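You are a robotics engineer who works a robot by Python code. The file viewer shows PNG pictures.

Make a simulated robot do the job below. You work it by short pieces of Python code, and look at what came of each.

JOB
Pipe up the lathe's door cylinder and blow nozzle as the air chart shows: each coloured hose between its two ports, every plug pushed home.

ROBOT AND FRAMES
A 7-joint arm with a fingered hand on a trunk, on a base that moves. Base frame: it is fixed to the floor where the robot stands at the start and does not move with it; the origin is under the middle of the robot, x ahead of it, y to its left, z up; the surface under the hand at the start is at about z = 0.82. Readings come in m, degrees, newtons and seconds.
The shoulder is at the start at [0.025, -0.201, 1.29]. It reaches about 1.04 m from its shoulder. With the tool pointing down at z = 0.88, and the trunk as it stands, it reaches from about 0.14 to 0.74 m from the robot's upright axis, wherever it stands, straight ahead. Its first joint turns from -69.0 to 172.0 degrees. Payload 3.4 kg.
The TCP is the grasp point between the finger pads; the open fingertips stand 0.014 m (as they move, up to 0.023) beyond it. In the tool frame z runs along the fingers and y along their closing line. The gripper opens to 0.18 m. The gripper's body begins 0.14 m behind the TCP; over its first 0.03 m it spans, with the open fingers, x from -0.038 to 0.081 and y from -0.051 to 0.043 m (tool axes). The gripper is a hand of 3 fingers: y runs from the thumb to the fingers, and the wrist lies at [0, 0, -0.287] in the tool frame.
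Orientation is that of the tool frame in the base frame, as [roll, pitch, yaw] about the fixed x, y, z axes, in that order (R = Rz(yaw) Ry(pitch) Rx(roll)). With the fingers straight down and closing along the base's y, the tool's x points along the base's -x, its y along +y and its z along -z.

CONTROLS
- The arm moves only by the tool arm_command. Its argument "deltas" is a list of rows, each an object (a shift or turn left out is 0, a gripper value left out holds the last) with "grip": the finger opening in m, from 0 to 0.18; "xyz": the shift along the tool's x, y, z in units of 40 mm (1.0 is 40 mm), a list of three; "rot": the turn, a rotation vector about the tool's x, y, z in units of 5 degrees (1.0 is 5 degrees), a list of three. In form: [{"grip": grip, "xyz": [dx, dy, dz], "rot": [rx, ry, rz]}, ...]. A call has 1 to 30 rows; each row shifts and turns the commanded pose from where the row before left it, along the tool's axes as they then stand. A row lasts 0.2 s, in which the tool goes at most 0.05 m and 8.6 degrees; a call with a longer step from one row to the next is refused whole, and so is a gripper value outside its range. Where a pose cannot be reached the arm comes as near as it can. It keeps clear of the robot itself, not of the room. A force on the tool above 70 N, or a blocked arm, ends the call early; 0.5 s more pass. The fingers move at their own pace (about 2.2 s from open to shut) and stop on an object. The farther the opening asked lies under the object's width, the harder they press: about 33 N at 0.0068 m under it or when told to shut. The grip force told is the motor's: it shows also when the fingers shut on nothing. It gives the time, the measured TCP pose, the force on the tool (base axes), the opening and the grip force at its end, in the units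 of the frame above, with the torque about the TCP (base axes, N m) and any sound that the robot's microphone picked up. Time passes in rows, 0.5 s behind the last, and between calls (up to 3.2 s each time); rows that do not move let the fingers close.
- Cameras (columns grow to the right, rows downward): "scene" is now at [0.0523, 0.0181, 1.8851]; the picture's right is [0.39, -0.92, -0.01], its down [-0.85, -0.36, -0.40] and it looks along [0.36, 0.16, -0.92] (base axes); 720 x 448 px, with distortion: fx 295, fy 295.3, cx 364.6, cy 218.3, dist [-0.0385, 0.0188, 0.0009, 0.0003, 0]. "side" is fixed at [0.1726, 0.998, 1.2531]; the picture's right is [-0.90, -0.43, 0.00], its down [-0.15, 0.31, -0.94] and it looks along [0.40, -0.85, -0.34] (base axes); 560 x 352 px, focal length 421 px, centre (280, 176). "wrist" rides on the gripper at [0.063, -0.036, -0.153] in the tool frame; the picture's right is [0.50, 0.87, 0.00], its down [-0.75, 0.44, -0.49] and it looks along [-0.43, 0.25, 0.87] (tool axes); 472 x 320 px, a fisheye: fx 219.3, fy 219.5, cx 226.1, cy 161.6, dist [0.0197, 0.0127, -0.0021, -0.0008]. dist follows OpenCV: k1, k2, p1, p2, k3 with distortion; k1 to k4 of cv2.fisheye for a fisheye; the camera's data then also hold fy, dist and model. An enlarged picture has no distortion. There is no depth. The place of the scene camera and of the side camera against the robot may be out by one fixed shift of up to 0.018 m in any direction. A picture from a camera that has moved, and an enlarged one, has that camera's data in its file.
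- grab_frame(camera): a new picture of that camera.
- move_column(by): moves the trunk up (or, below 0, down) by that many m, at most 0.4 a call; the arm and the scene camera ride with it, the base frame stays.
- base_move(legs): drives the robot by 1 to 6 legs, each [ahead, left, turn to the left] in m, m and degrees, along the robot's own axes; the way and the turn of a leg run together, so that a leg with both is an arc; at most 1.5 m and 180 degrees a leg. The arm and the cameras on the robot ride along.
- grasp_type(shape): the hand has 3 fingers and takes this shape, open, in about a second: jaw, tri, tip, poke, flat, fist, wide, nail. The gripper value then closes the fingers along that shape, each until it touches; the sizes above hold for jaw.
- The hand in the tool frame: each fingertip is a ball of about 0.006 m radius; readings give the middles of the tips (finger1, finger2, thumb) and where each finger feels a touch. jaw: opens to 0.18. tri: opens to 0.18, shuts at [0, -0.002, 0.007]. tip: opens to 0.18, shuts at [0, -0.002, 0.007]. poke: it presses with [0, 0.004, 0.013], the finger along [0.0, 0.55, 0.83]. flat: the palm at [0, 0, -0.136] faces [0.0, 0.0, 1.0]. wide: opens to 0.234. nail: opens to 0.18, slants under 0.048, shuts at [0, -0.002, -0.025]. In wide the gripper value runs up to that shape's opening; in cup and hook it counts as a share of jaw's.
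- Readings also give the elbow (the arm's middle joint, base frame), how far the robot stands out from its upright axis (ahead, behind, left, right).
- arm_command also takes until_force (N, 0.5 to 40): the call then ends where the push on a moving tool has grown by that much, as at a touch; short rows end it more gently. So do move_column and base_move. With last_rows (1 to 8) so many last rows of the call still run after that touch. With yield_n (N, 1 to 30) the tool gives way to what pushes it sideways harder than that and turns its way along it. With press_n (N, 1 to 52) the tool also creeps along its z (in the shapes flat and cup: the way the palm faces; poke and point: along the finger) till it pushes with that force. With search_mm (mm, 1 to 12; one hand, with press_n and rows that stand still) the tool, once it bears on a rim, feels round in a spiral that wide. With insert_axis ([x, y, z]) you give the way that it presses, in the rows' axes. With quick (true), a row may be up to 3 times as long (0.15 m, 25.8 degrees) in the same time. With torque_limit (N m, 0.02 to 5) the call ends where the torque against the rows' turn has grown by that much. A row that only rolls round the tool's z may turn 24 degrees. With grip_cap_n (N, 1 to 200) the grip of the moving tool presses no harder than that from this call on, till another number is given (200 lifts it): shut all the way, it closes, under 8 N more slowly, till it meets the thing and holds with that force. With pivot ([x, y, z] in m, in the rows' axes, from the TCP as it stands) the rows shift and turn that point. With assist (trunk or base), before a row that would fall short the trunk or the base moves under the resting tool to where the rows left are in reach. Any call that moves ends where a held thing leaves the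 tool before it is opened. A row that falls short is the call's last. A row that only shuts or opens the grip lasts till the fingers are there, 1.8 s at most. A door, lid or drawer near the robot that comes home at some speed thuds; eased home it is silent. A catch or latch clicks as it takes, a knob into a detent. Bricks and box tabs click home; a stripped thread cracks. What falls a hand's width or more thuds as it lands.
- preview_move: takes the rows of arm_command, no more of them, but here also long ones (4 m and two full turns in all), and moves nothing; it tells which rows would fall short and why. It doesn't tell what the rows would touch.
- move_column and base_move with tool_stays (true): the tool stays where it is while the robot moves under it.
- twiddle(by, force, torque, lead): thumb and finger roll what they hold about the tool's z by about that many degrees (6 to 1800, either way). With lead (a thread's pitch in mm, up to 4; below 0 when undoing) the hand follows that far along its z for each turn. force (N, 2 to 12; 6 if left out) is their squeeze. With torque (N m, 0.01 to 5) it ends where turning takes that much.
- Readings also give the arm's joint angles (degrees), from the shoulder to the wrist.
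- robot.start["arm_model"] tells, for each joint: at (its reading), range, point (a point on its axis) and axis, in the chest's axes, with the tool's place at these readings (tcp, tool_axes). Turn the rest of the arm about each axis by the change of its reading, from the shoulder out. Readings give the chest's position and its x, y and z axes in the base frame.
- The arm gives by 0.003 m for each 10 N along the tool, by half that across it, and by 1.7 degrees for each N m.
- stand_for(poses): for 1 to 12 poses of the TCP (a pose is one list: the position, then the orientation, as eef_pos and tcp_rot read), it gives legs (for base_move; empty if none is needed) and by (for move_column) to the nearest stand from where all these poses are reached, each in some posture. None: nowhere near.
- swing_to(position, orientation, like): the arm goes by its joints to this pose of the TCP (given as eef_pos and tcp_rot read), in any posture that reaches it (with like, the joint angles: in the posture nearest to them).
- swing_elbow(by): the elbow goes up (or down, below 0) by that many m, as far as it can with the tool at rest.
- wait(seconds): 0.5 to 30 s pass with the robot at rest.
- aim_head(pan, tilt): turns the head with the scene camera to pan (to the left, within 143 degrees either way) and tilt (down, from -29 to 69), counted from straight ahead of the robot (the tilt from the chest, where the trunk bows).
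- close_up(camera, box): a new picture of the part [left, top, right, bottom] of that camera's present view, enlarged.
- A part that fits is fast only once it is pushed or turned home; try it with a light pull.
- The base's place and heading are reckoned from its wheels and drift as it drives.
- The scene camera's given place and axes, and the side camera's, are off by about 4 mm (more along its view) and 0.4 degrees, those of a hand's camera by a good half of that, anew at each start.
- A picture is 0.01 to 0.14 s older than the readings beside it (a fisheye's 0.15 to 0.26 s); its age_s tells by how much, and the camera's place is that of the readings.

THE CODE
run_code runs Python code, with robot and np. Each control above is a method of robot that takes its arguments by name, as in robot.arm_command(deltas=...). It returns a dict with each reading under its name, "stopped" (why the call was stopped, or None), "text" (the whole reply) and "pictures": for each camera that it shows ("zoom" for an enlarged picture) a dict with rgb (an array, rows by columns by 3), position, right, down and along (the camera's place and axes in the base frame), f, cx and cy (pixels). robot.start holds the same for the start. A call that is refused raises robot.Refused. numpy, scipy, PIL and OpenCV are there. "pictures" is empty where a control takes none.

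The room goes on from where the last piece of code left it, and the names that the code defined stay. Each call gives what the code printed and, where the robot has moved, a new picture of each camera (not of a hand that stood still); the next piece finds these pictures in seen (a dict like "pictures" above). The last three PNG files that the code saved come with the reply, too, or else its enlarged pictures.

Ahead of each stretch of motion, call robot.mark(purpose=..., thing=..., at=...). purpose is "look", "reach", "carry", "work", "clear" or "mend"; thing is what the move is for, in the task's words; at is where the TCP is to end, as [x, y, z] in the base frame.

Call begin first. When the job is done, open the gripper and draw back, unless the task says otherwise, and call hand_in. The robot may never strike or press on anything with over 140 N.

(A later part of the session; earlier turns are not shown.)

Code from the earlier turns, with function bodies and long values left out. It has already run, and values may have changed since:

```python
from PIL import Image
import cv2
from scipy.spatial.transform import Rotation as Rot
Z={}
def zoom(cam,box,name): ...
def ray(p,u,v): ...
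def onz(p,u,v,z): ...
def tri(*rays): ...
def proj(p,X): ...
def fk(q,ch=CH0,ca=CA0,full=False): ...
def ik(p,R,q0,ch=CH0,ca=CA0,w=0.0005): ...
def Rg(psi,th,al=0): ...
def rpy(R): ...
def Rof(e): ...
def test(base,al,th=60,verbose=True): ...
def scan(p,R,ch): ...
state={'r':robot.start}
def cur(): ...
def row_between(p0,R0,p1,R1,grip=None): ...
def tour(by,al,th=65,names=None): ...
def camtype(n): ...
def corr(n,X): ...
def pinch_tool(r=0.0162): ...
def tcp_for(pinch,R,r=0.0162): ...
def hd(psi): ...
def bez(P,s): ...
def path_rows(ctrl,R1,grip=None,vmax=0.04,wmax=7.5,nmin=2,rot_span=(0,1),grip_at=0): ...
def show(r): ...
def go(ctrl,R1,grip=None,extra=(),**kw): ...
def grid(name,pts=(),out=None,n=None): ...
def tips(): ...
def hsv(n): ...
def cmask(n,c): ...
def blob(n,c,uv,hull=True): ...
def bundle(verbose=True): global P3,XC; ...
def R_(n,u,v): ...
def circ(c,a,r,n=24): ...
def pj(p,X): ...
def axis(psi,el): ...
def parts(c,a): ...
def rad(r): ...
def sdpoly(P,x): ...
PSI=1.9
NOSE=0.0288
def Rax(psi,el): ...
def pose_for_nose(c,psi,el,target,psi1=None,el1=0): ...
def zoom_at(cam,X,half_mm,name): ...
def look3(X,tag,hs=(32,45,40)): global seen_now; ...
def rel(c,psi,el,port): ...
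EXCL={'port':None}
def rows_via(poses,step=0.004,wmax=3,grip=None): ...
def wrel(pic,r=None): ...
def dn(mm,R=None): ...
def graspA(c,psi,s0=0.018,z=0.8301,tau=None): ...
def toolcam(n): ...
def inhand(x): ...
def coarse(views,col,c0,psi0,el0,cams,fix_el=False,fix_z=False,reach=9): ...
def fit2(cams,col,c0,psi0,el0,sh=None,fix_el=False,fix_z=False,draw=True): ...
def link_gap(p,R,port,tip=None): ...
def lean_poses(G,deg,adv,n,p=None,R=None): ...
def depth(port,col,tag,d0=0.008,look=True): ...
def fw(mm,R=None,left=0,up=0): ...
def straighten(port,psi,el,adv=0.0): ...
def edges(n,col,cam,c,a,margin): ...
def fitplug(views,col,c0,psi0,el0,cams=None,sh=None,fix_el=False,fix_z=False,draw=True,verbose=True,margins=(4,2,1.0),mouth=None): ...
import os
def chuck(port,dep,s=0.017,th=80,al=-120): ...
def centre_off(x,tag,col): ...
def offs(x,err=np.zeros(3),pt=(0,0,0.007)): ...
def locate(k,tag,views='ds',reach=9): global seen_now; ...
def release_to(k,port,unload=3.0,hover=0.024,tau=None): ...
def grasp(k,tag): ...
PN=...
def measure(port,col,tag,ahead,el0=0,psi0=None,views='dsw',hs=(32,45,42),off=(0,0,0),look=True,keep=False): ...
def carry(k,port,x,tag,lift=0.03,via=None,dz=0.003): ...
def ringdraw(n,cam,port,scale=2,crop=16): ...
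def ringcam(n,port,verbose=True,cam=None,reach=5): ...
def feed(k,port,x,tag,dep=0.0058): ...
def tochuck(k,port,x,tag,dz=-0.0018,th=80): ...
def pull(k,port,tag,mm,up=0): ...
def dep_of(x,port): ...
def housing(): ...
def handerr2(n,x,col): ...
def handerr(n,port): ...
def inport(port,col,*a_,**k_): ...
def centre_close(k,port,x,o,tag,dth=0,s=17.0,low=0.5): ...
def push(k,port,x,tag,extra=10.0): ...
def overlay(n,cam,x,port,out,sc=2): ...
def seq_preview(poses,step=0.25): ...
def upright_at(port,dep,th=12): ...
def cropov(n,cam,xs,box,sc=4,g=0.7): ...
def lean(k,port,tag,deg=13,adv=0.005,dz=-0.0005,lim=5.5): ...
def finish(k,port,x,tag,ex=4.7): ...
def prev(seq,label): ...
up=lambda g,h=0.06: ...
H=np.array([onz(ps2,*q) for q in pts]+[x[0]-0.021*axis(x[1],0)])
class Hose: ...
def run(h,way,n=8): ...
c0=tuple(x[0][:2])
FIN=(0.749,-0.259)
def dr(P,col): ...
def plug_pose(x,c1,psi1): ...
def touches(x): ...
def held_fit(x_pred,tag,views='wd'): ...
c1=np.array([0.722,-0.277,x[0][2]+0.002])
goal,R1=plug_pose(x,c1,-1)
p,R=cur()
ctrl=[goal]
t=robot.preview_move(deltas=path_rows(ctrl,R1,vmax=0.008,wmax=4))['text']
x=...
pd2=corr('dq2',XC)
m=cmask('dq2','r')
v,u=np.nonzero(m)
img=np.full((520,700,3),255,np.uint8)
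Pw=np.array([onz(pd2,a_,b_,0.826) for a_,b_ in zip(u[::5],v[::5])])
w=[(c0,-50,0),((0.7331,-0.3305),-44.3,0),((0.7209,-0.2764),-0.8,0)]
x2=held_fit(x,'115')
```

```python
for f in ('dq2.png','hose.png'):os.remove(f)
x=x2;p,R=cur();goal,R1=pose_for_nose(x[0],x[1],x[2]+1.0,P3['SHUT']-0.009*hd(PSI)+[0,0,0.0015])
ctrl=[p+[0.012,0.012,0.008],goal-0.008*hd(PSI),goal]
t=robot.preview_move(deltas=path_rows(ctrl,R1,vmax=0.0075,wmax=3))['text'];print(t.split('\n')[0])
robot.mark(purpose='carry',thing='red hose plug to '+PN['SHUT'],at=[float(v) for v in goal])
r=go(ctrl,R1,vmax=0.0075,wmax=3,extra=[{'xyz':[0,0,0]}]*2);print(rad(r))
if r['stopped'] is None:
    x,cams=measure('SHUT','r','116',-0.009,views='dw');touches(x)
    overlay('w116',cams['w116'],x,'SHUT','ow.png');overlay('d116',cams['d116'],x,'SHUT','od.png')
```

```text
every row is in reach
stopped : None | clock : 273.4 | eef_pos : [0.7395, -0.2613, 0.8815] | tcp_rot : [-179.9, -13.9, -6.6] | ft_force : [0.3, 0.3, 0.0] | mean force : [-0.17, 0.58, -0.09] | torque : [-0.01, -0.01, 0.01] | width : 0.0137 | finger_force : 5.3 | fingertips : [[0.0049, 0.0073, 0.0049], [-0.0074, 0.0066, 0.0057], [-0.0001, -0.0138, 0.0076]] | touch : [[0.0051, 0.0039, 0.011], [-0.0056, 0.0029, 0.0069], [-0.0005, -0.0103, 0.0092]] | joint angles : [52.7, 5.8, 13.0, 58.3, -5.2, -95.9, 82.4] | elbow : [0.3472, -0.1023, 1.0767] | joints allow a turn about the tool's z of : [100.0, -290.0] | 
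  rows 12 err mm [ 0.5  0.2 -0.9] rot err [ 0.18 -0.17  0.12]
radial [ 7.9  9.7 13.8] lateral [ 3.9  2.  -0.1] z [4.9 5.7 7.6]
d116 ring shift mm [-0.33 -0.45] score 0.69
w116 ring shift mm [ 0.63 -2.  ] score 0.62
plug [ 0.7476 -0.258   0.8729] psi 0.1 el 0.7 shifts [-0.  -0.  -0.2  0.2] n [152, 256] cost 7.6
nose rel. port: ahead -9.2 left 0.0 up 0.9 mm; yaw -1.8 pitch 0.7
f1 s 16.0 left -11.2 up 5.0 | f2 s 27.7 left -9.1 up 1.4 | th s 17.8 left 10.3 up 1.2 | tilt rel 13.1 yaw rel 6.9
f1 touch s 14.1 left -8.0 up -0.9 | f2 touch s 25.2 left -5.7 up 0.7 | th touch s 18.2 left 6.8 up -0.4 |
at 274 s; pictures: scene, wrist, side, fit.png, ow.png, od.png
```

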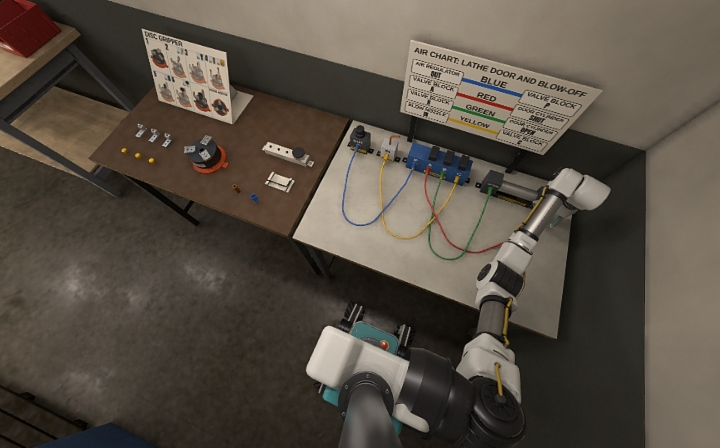

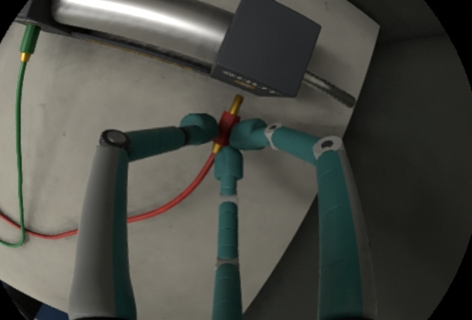

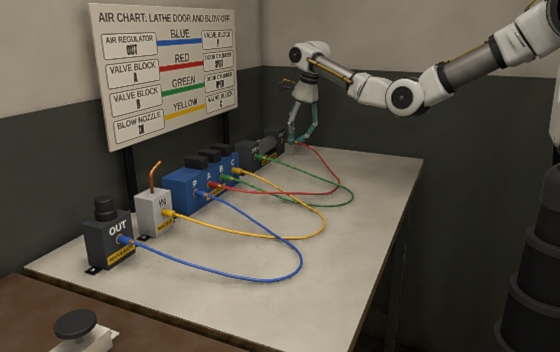

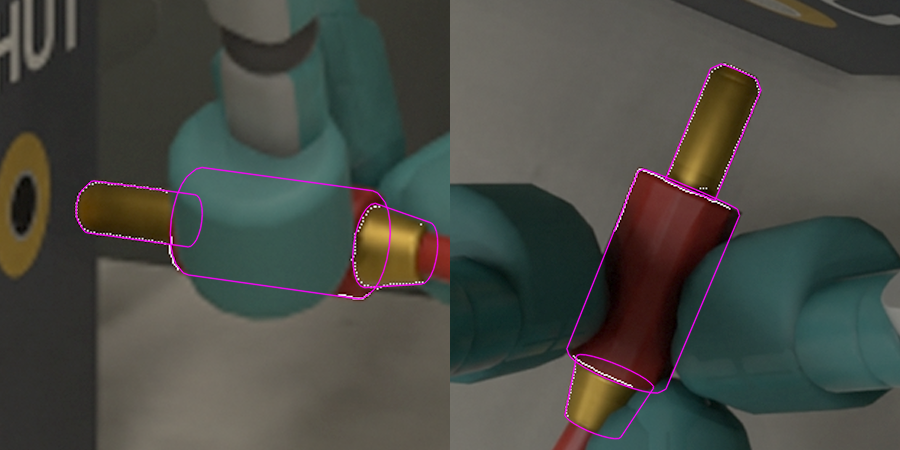

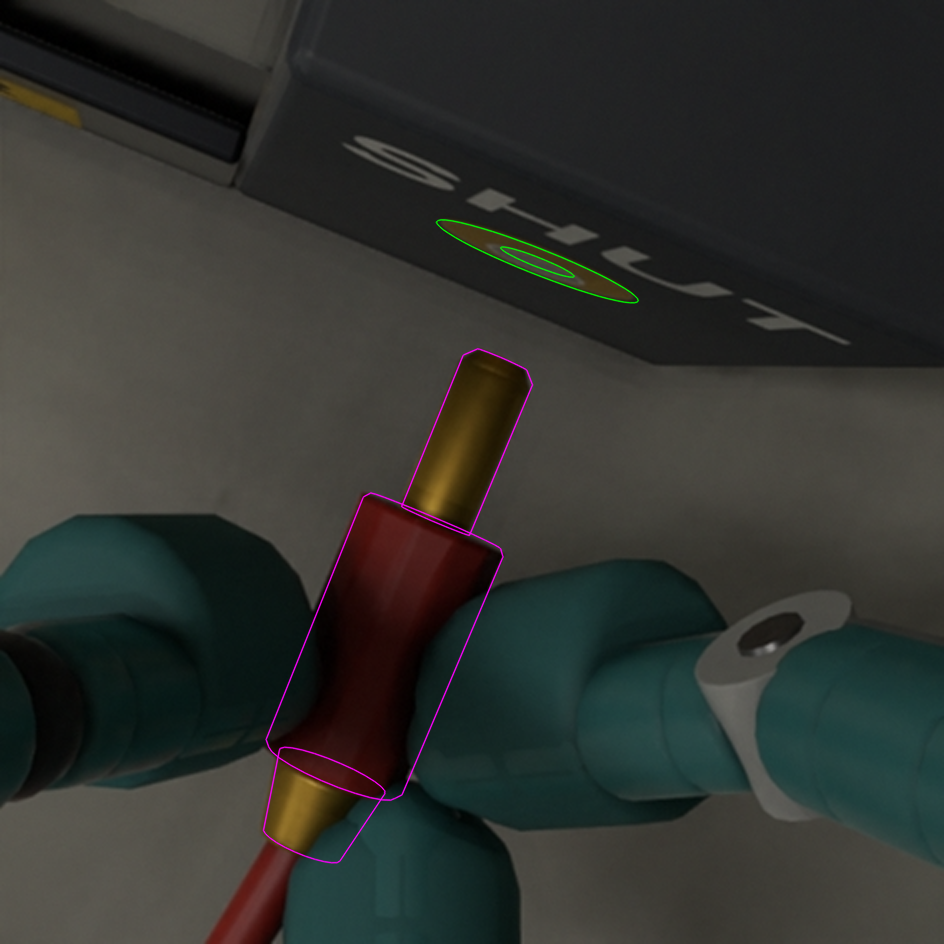

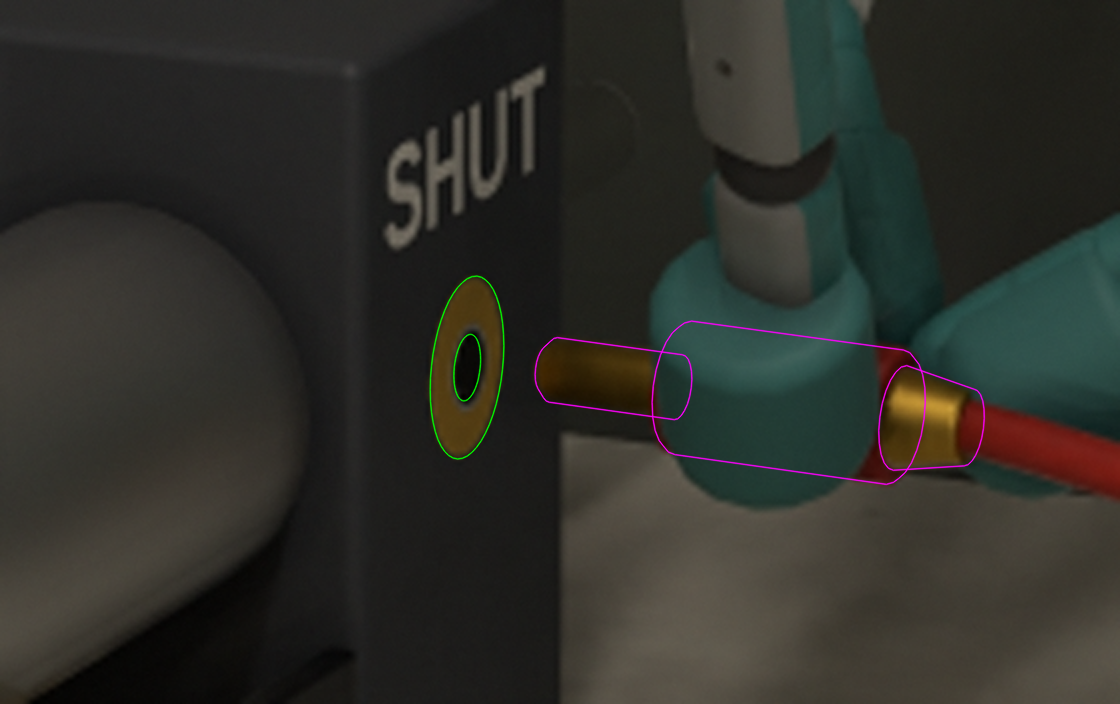

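```python
os.remove('ow.png');os.remove('od.png')
g1,R1=pose_for_nose(*x,P3['SHUT']+0.008*hd(PSI));print('gaps at 8 mm',link_gap(g1,R1,'SHUT'))
a=hd(PSI);port='SHUT'
g1,R1=pose_for_nose(*x,P3[port]-0.003*a+0.0002*hd(PSI+90)+[0,0,-0.0002])
robot.mark(purpose='work',thing='red hose plug into '+PN[port],at=[float(v) for v in g1+0.0125*a])
rows=rows_via([(g1,R1)],step=0.003,wmax=2)+[fw(12.8/7,R1)]*7
r=robot.arm_command(deltas=rows+[{'xyz':[0,0,0]}]*2,until_force=5);show(r);print(rad(r))
p,R=cur();print('gaps',link_gap(p,R,port))
x=inport(port,'r','117',0.007,0)
```

```text
gaps at 8 mm [17.3, 3.6, 2.6]
stopped : stopped in row 11: the force on the tool changed by as much as was asked; the commanded pose now lies on the row's line, as far along as the tool got | clock : 276.6 | eef_pos : [0.756, -0.2622, 0.882] | tcp_rot : [179.7, -13.6, -4.6] | ft_force : [-0.1, -0.4, 0.1] | torque : [0.03, 0.0, -0.02] | width : 0.0143 | finger_force : 7.9 | fingertips : [[0.0049, 0.0073, 0.0049], [-0.0065, 0.0061, 0.0062], [0.0001, -0.0133, 0.0069]] | touch : [[0.0054, 0.0043, 0.0118], [-0.0041, 0.0034, 0.0089], [0.0006, -0.0103, 0.0078]] | joint angles : [56.0, 6.9, 11.5, 51.6, -4.2, -93.1, 81.5] | elbow : [0.3605, -0.1086, 1.0952] | joints allow a turn about the tool's z of : [100.0, -280.0] | stopped in row 11 : the force on the tool changed by as much as was asked; the commanded pose now lies on the row's line, as far along as the tool got | 
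radial [ 7.9  8.7 13.3] lateral [3.9 2.  0.1] z [4.9 6.2 6.9]
gaps [18.2, 4.6, 3.7]
nose rel. port: ahead 7.3 left 0.1 up -0.2 mm; yaw 1.7 pitch -0.9
f1 s 16.6 left -10.6 up 5.7 | f2 s 27.0 left -7.8 up 1.6 | th s 17.7 left 10.4 up 2.5 | tilt rel 14.3 yaw rel 8.6
at 277 s; pictures: scene, wrist, side, fit.png
```

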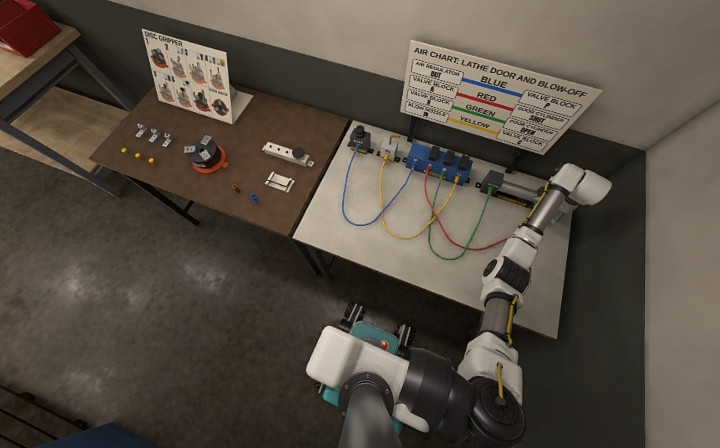

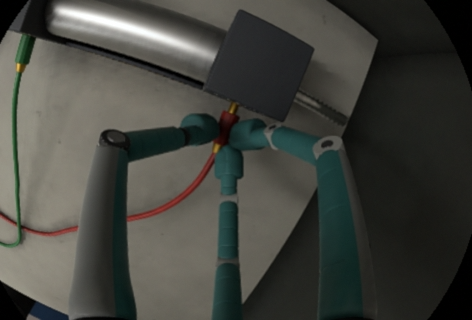

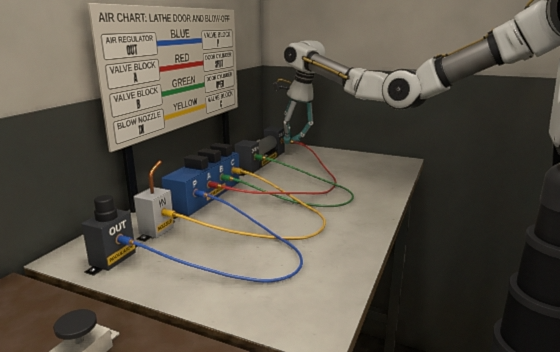

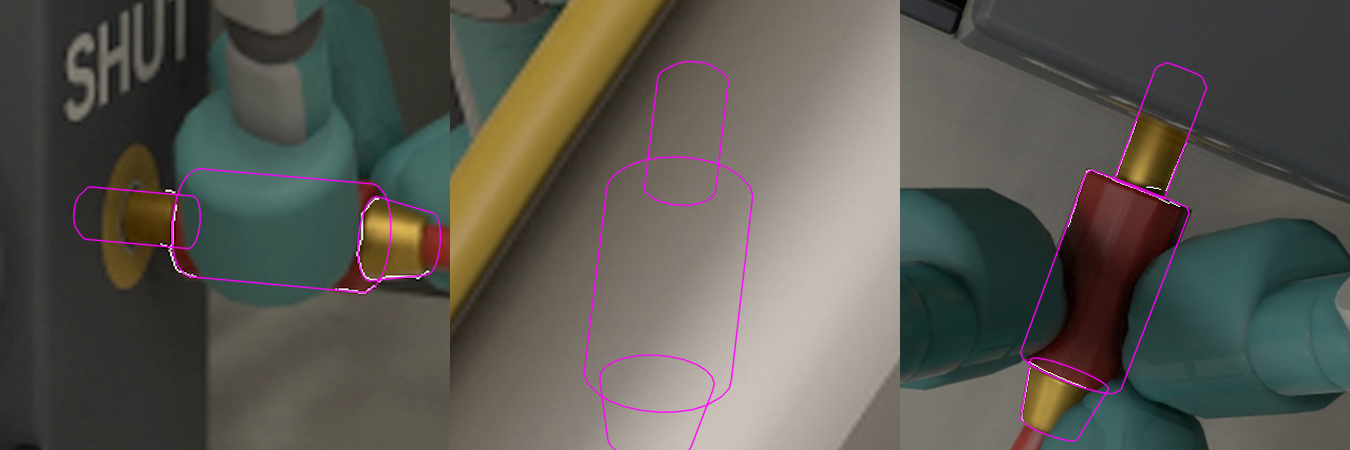

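```python
x=lean('r2','SHUT','118',deg=14,adv=0.0022,dz=0.0,lim=6)
```

```text
stopped : None | clock : 278.1 | eef_pos : [0.756, -0.2626, 0.8835] | tcp_rot : [-178.6, -27.0, -5.4] | ft_force : [-3.5, 0.4, 0.9] | mean force : [-3.27, 0.12, 1.15] | torque : [0.02, 0.02, 0.01] | width : 0.0133 | finger_force : 4.8 | fingertips : [[0.0047, 0.002, 0.0037], [-0.0075, 0.006, 0.0064], [-0.0001, -0.0094, 0.0044]] | touch : [None, [-0.0081, 0.0034, 0.0121], [-0.0017, -0.0079, 0.0095]] | joint angles : [44.9, 3.8, 16.5, 70.9, -2.6, -87.7, 78.3] | elbow : [0.315, -0.0882, 1.0347] | joints allow a turn about the tool's z of : [120.0, -300.0] | 
radial [5.1 9.5 9.4] lateral [-0.6  1.4 -0.1] z [3.7 6.4 4.4]
gaps [17.7, 12.2, 14.5]
nose rel. port: ahead 7.6 left 0.2 up 0.5 mm; yaw 1.1 pitch 6.2
f1 s 14.9 left -6.1 up 12.8 | f2 s 25.8 left -8.6 up 5.9 | th s 17.5 left 5.8 up 10.5 | tilt rel 20.7 yaw rel 8.4
at 278 s; pictures: scene, wrist, side, fit.png
```

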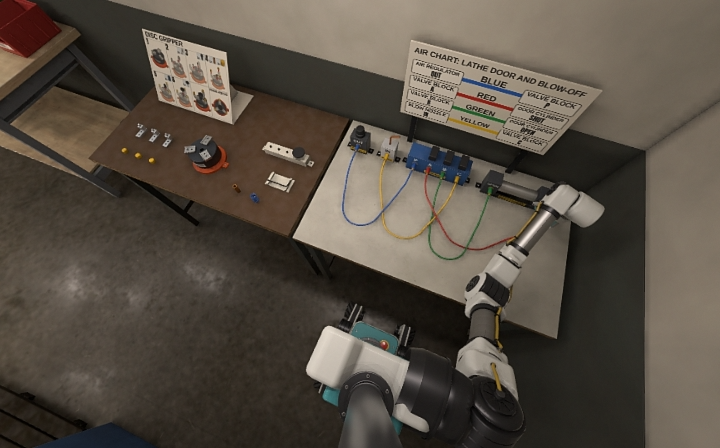

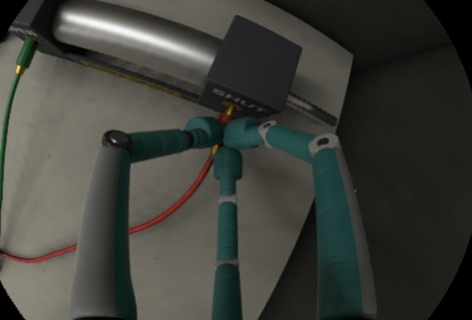

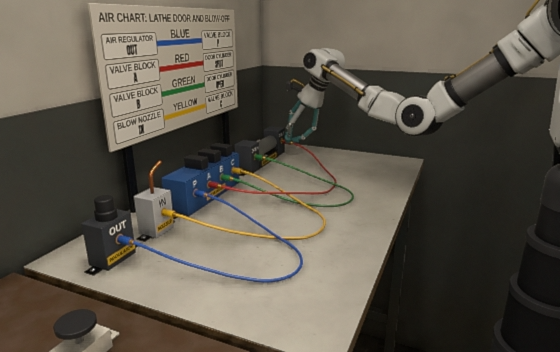

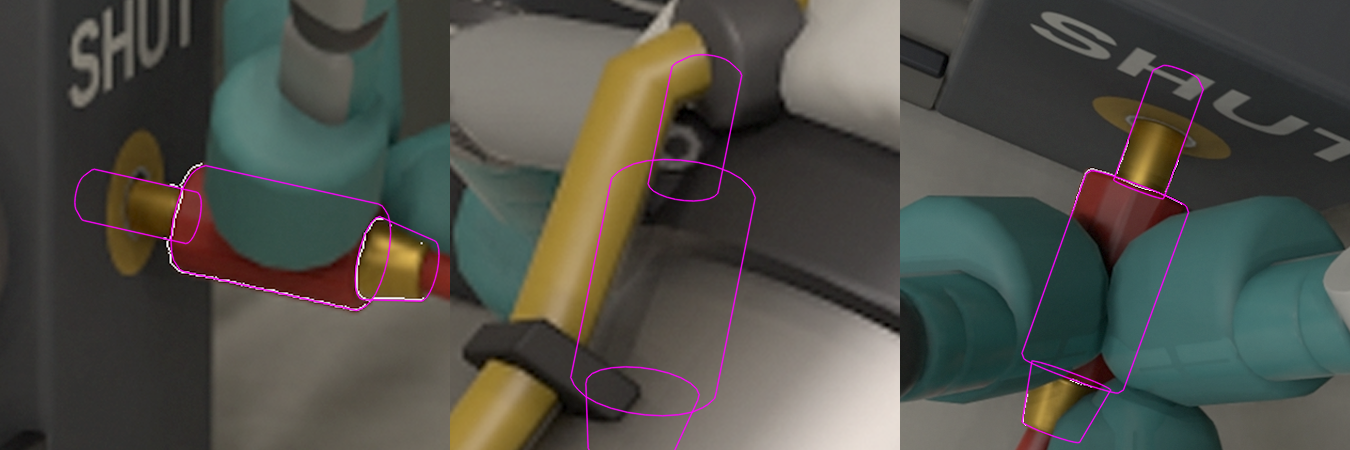

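```python
x,o=tochuck('r2','SHUT',x,'119',dz=-0.003,th=77);housing()
```

```text
every row is in reach
stopped : None | clock : 281.1 | eef_pos : [0.754, -0.2603, 0.868] | tcp_rot : [114.5, -57.6, 71.1] | ft_force : [-0.3, 0.6, 0.4] | torque : [0.05, 0.0, 0.05] | width : 0.0319 | finger_force : 0.1 | fingertips : [[0.0192, 0.0109, 0.0073], [-0.0192, 0.0107, 0.007], [0.0006, -0.0214, 0.0072]] | joint angles : [11.2, 12.0, 9.6, 89.2, 35.5, -26.5, 34.2] | elbow : [0.1302, -0.1451, 0.9254] | joints allow a turn about the tool's z of : [250.0, -340.0] | 
radial [22.1 22.  21.4] lateral [-0.2 -0.3  0.6] z [7.3 7.  7.2]
nose rel. port: ahead 7.7 left 0.2 up 0.7 mm; yaw 0.2 pitch 5.3
f1 s 10.0 left -1.5 up 17.3 | f2 s 20.7 left -20.5 up -14.3 | th s 20.2 left 17.2 up -13.3 | tilt rel 71.8 yaw rel -30.3
hand err [ 0.8112 -0.6788  2.1597] centre s,left,up [16.2332 -2.3513 -1.5245]
wrist z 0.932, housing lowest >= 0.844
at 281 s; pictures: scene, wrist, side, fit.png
```

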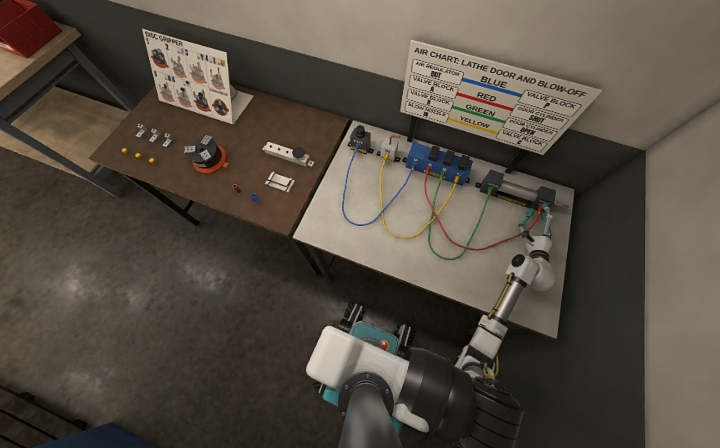

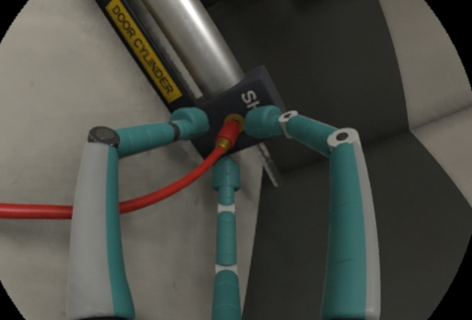

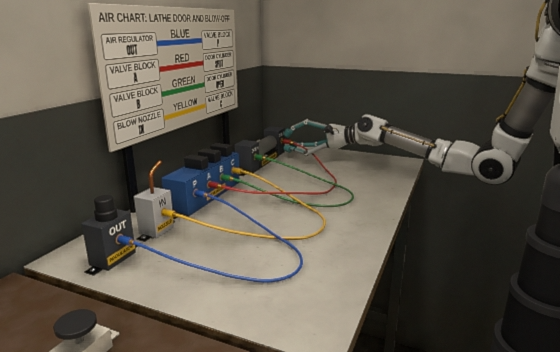

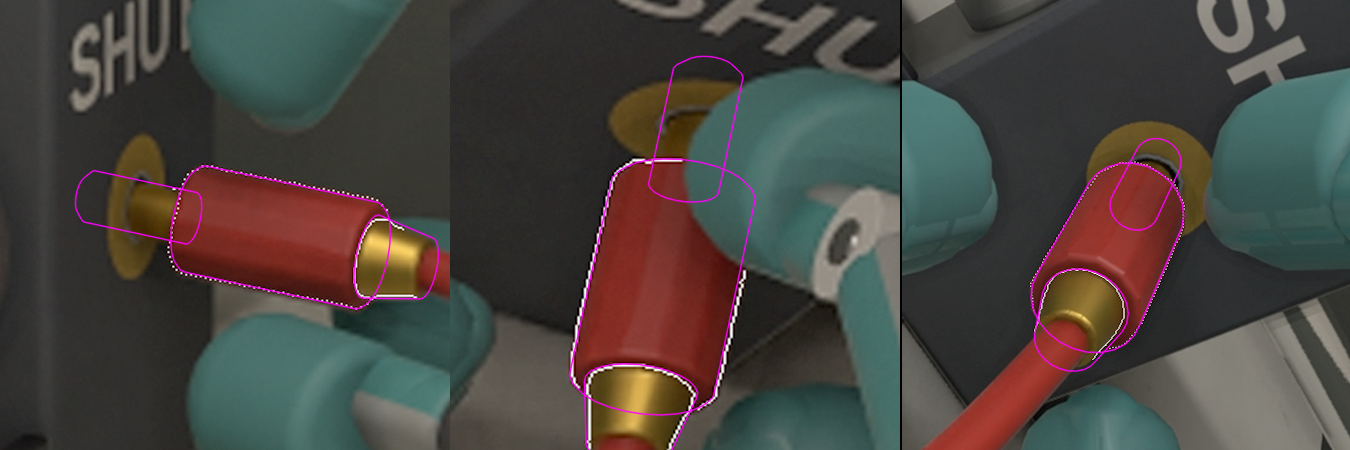

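```python
x=centre_close('r2','SHUT',x,np.array(o)+[0,0.1,0],'120')
```

```text
stopped : None | clock : 282.6 | eef_pos : [0.7523, -0.2589, 0.8694] | tcp_rot : [114.3, -57.6, 71.2] | ft_force : [1.0, -1.2, 2.1] | mean force : [1.23, -0.34, 0.62] | torque : [0.0, -0.02, -0.04] | width : 0.0211 | finger_force : 22.0 | fingertips : [[0.0092, 0.0063, 0.0036], [-0.0091, 0.0059, 0.0045], [0.0, -0.0104, 0.0056]] | touch : [[0.0074, 0.0045, 0.0051], [-0.0062, 0.0038, 0.0049], [-0.0002, -0.0077, 0.0039]] | joint angles : [11.0, 11.8, 9.7, 89.6, 35.2, -26.6, 34.3] | elbow : [0.1251, -0.1406, 0.9245] | joints allow a turn about the tool's z of : [250.0, -340.0] | 
radial [11.1 10.8 10.4] lateral [0.9 0.6 0. ] z [3.6 4.5 5.6]
nose rel. port: ahead 7.7 left -0.0 up 0.5 mm; yaw -1.7 pitch 3.4
f1 s 18.8 left -1.9 up 8.6 | f2 s 22.1 left -10.8 up -7.0 | th s 21.7 left 7.9 up -7.6 | tilt rel 73.8 yaw rel -36.6
at 283 s; pictures: scene, wrist, side, fit.png
```

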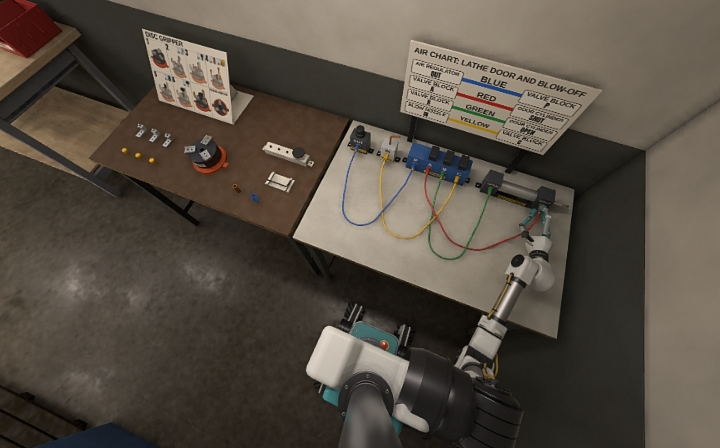

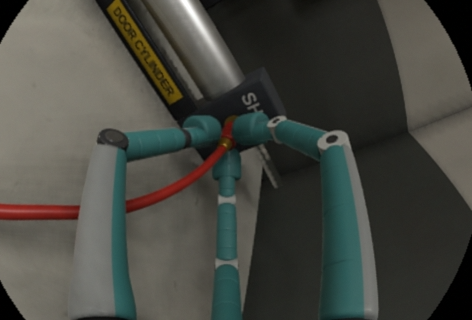

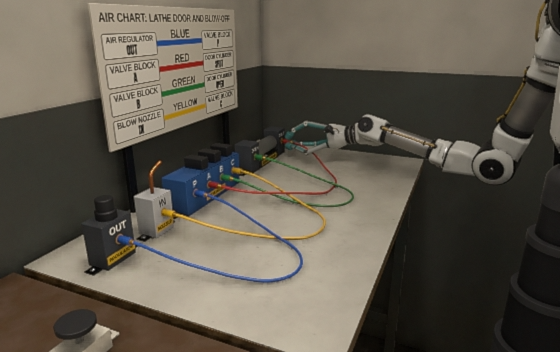

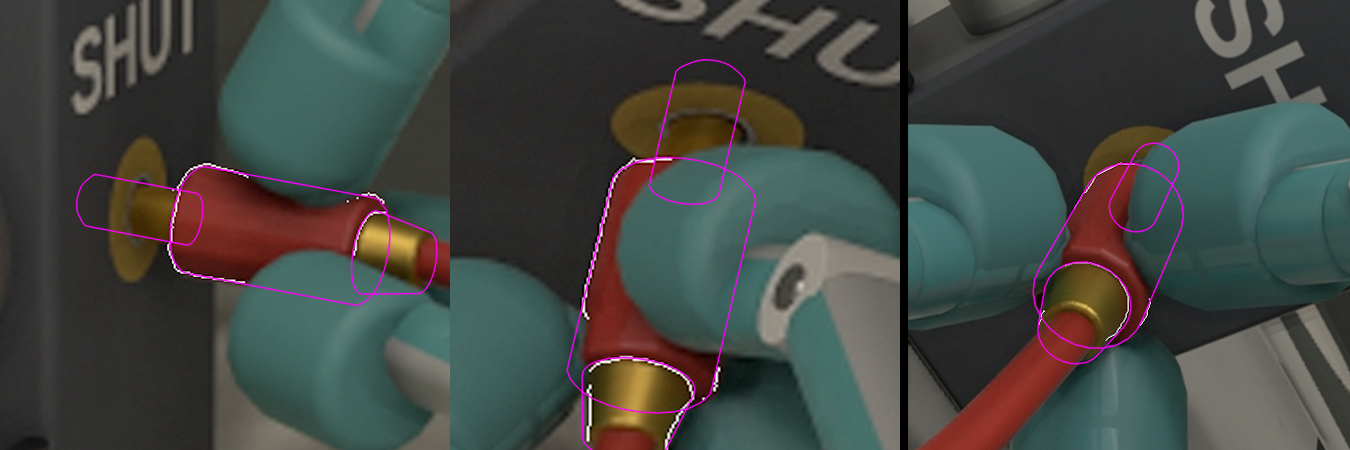

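```python
x=finish('r2','SHUT',x,'121',ex=4.5)
```

```text
stopped : None | clock : 285.2 | eef_pos : [0.7634, -0.2593, 0.8701] | tcp_rot : [114.5, -57.4, 71.1] | ft_force : [-16.3, -0.2, 2.2] | mean force : [-16.15, -0.15, 2.79] | torque : [0.01, -0.02, 0.06] | width : 0.0223 | finger_force : 21.9 | fingertips : [[0.0089, 0.0048, 0.0038], [-0.0094, 0.0043, 0.004], [-0.0006, -0.0101, 0.0037]] | touch : [[0.0063, 0.0043, 0.0051], [-0.0069, 0.0031, 0.0032], [0.0007, -0.0075, 0.0041]] | joint angles : [13.0, 12.1, 9.1, 87.1, 35.4, -26.3, 33.9] | elbow : [0.1385, -0.1434, 0.9281] | joints allow a turn about the tool's z of : [250.0, -340.0] | heard : snap | 
radial [10.1 10.3 10.1] lateral [-0.3 -1.  -0.6] z [3.8 4.  3.7]
nose rel. port: ahead 15.7 left 0.1 up 0.6 mm; yaw -0.1 pitch 2.6
f1 s 15.9 left -0.6 up 7.5 | f2 s 19.9 left -9.4 up -8.0 | th s 20.2 left 7.4 up -7.6 | tilt rel 74.5 yaw rel -31.3
stopped : None | clock : 287.1 | eef_pos : [0.7601, -0.2571, 0.8702] | tcp_rot : [114.2, -57.6, 71.3] | ft_force : [8.1, -1.1, 1.1] | mean force : [8.03, -1.53, 1.52] | torque : [0.02, -0.02, 0.0] | width : 0.0198 | finger_force : 21.6 | fingertips : [[0.0103, 0.0062, 0.005], [-0.0086, 0.0061, 0.0052], [0.0004, -0.0098, 0.0043]] | touch : [[0.0069, 0.0037, 0.0051], [-0.0056, 0.0042, 0.005], [0.0002, -0.0072, 0.0035]] | joint angles : [12.0, 11.9, 9.4, 88.5, 35.3, -26.4, 34.2] | elbow : [0.1339, -0.143, 0.9249] | joints allow a turn about the tool's z of : [250.0, -340.0] | 
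radial [12.  10.5  9.8] lateral [0.2 1.  0.4] z [5.  5.2 4.3]
nose rel. port: ahead 16.1 left -0.1 up 0.7 mm; yaw -1.0 pitch 2.4
f1 s 17.9 left 0.8 up 9.1 | f2 s 21.8 left -8.6 up -6.8 | th s 23.1 left 9.6 up -6.7 | tilt rel 74.8 yaw rel -34.5
at 287 s; pictures: scene, wrist, side, fit0.png, fit.png
```

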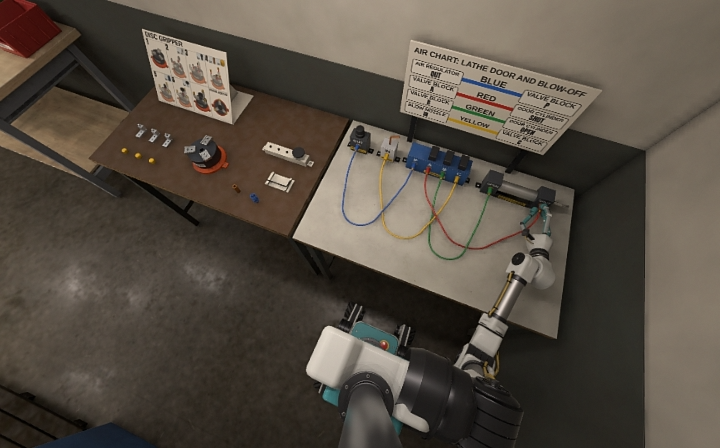

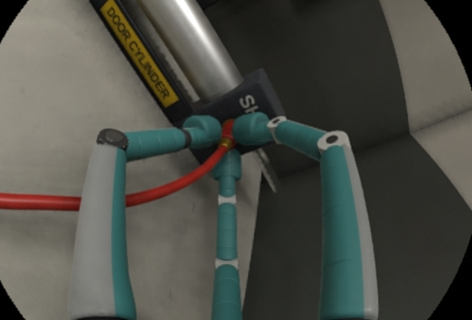

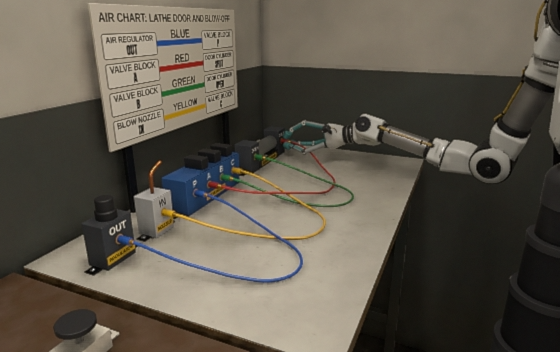

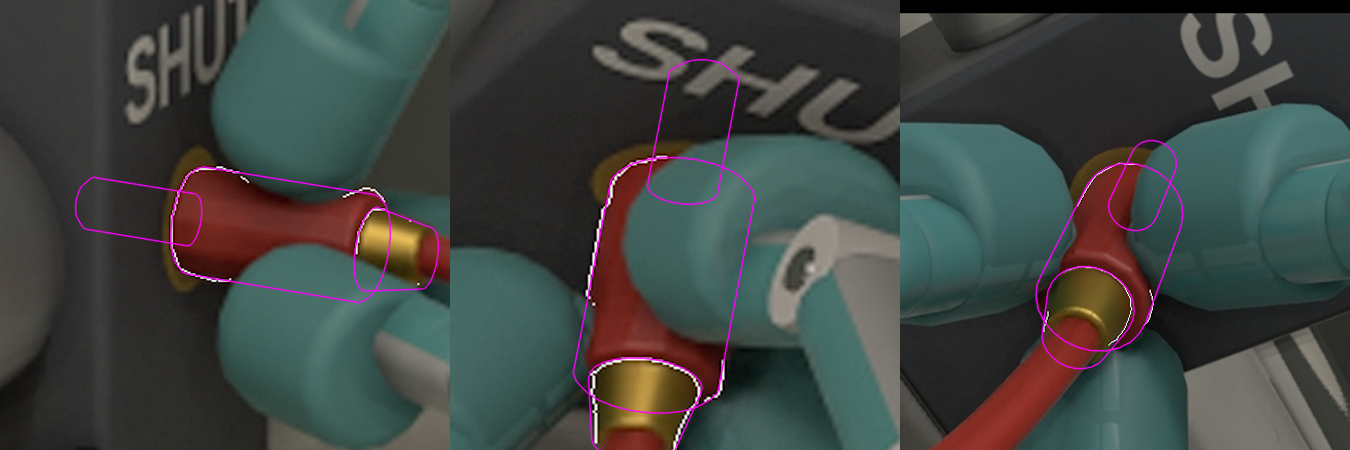

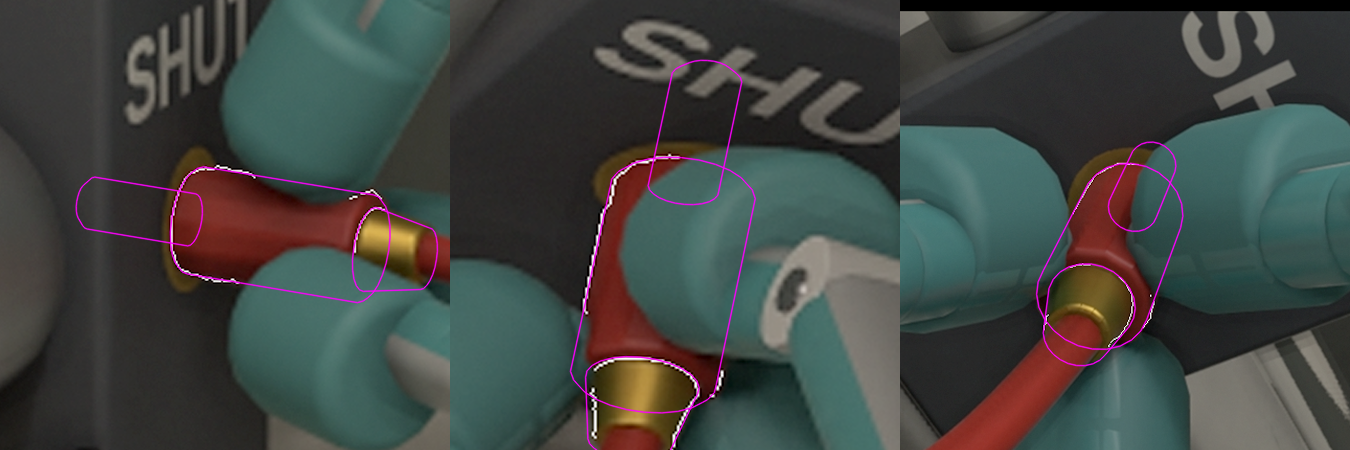

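```python
os.remove('fit0.png');os.remove('fit.png')
zoom('side',[270,115,350,165],'dq');zoom('scene',[495,195,575,245],'sq')
```

```text
at 287 s; pictures: dq.png, sq.png
```

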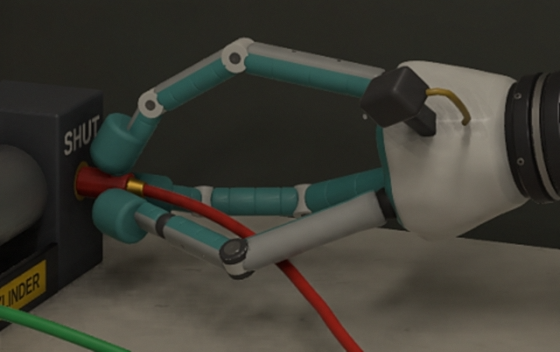

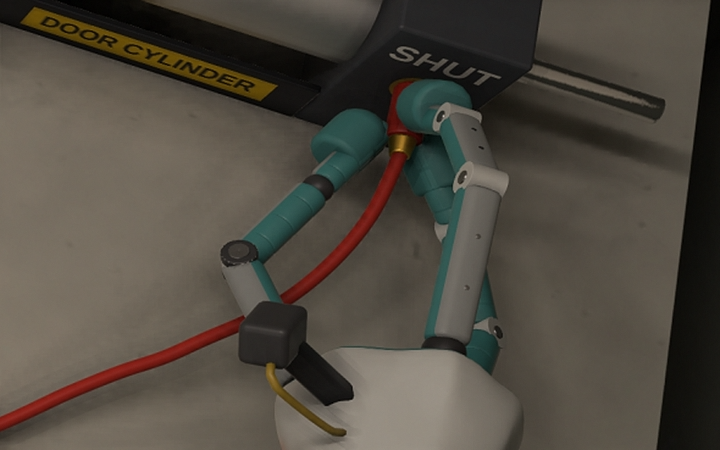

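```python
os.remove('dq.png');os.remove('sq.png')
p,R=cur();a=hd(PSI);end=p-0.14*a+[0,0,0.12]
robot.mark(purpose='clear',thing='red hose plug in '+PN['SHUT'],at=[float(v) for v in end])
r=robot.arm_command(deltas=[dict(fw(3.0),grip=0.038)]);state['r']=r
p,R=cur();R1=Rg(PSI,65,-120);ctrl=[p-0.008*a+[0,0,0.06],p-0.06*a+[0,0,0.10],end]
rows=path_rows(ctrl,R1,0.038,vmax=0.03,rot_span=(0.2,1))
for q in rows[5:]:q['grip']=0.08
t=robot.preview_move(deltas=rows)['text'];print(t.split('\n')[0])
if 'every row' in t:
    r=robot.arm_command(deltas=rows);state['r']=r;show(r)
```

```text
every row is in reach
stopped : None | clock : 290.8 | eef_pos : [0.6184, -0.2605, 0.9889] | tcp_rot : [132.7, -51.6, 55.8] | ft_force : [-1.0, -0.5, 0.3] | torque : [0.0, -0.01, 0.0] | width : 0.0794 | finger_force : 0.0 | fingertips : [[0.0405, 0.0228, 0.0062], [-0.0393, 0.0233, 0.0067], [-0.0001, -0.0463, 0.0074]] | joint angles : [2.1, 13.3, 16.8, 125.9, 24.3, -64.9, 52.9] | elbow : [0.0673, -0.1568, 0.9194] | joints allow a turn about the tool's z of : [170.0, -340.0] |
at 291 s; pictures: scene, wrist, side
```

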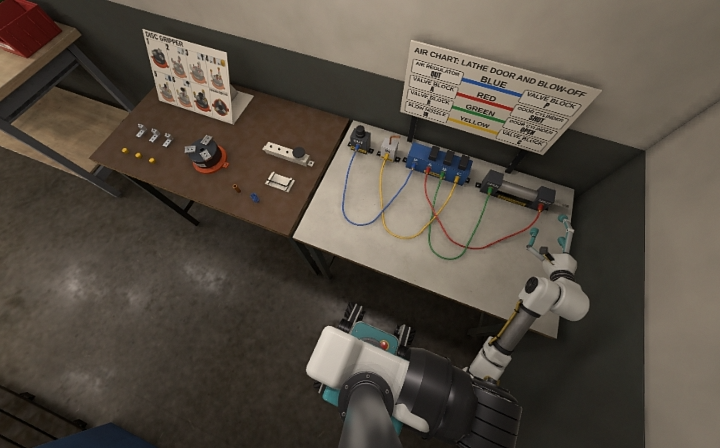

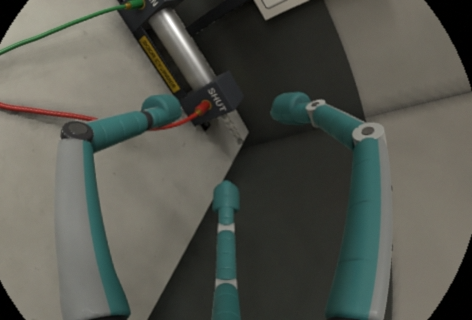

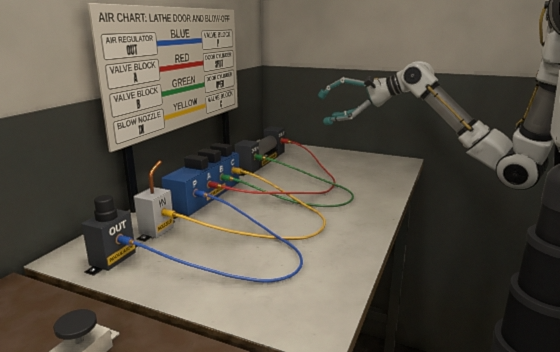

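```python
seen_now={cam:robot.grab_frame(camera=cam)['pictures'][cam] for cam in ('side','scene','wrist')}
top=[];bot=[]
for pt,col in (('OUT','b'),('IN','y'),('P','b'),('A','r'),('B','g'),('C','y'),('OPEN','g'),('SHUT','r')):
    X=P3[pt]-0.010*hd(PSI);zoom_at('side',X+[0,0,0.005],24,'dF'+pt);zoom_at('scene',X,32,'sF'+pt);os.remove('dF'+pt+'.png');os.remove('sF'+pt+'.png')
    EXCL['port']=pt;cs={n:corr(n,XC) for n in ('dF'+pt,'sF'+pt)}
    xx=fitplug(list(cs),col,P3[pt]+(0.0155-NOSE)*axis(PSI,2),PSI,2,cams=cs,sh={'dF'+pt:0.4,'sF'+pt:0.6},margins=(3,2,1.2),verbose=False,draw=False,mouth=P3[pt]+0.002*hd(PSI))
    print(pt,col,'depth %.1f mm'%(dep_of(xx,pt)*1000))
    g=lambda n:np.clip(255*(cv2.resize(Z[n]['rgb'],(400,250),interpolation=cv2.INTER_AREA)/255.)**0.7,0,255).astype(np.uint8)
    top.append(g('dF'+pt));bot.append(g('sF'+pt))
Image.fromarray(np.vstack([np.hstack(top[:4]),np.hstack(bot[:4]),np.hstack(top[4:]),np.hstack(bot[4:])])).save('final.png')
zoom('scene',[330,110,580,266],'sAll');zoom('side',[75,0,315,150],'dChart')
```

```text
OUT b depth 15.0 mm
IN y depth 14.9 mm
P b depth 15.5 mm
A r depth 15.3 mm
B g depth 15.3 mm
C y depth 15.2 mm
OPEN g depth 15.7 mm
SHUT r depth 15.9 mm
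at 291 s; pictures: final.png, sAll.png, dChart.png
```

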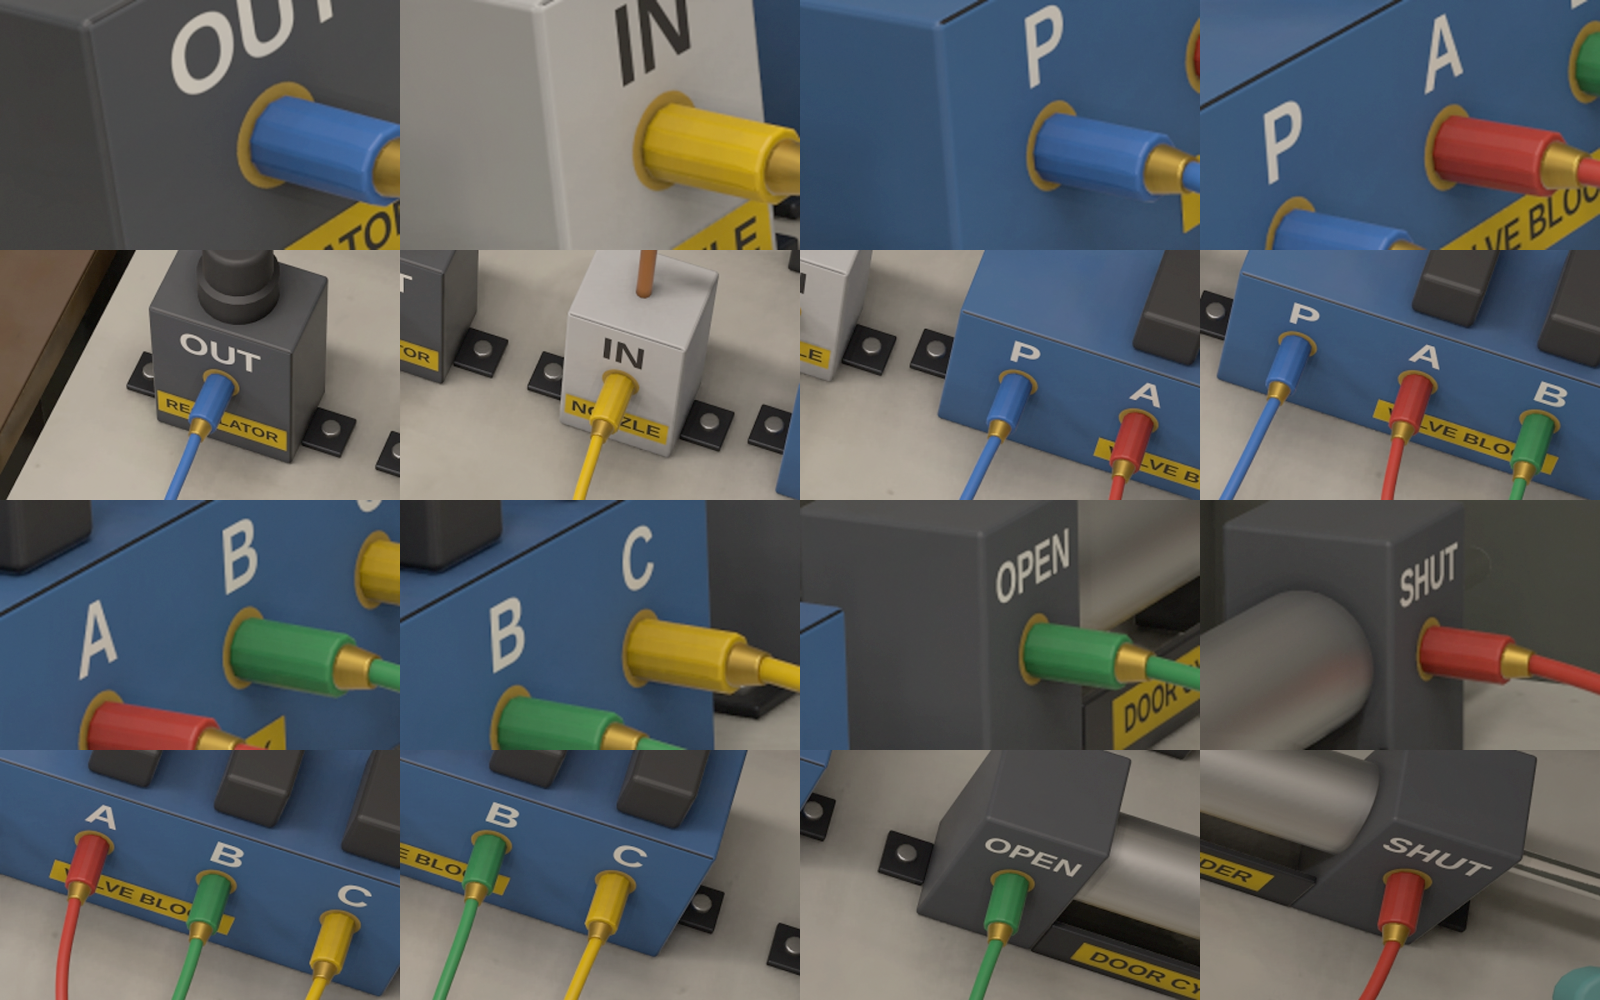

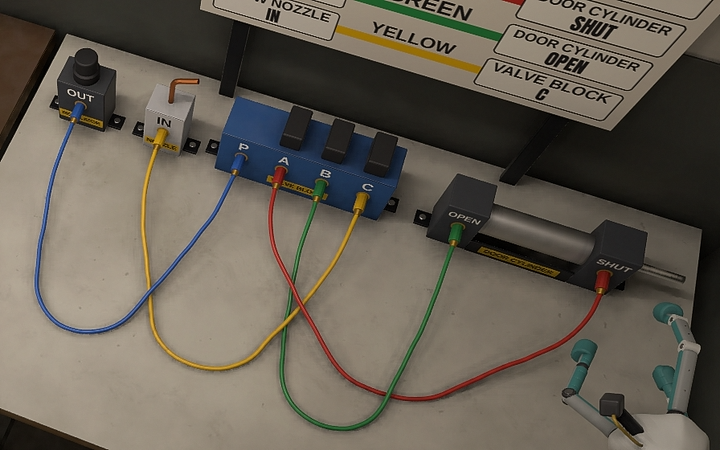

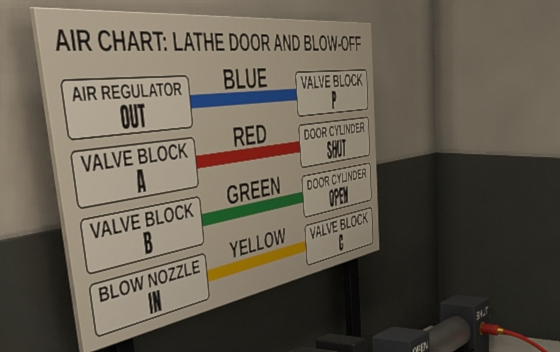

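```python
for f in ('final.png','sAll.png','dChart.png'):os.remove(f)
rows_=[]
for pt,ns in (('OUT',['d82a','d83','dFOUT']),('IN',['d72a','d72b','dFIN']),('P',['d92a','d92b','dFP'])):
    ims=[]
    for n in ns:
        cam=corr(n,XC);uv=pj(cam,P3[pt][None])[0];s=cam['f']/np.linalg.norm(P3[pt]-cam['position'])/1000;k=14/s
        M=np.array([[k,0,170-k*uv[0]],[0,k,180-k*uv[1]]]);im=cv2.warpAffine(Z[n]['rgb'],M,(420,360),flags=cv2.INTER_CUBIC)
        im=np.clip(255*(im/255.)**0.7,0,255).astype(np.uint8)
        for u_ in range(0,420,28):im[176:184,u_]=(255,255,255)
        ims.append(im)
    rows_.append(np.hstack(ims))
Image.fromarray(np.vstack(rows_)).save('cmp.png')
```

```text
at 291 s; pictures: cmp.png
```

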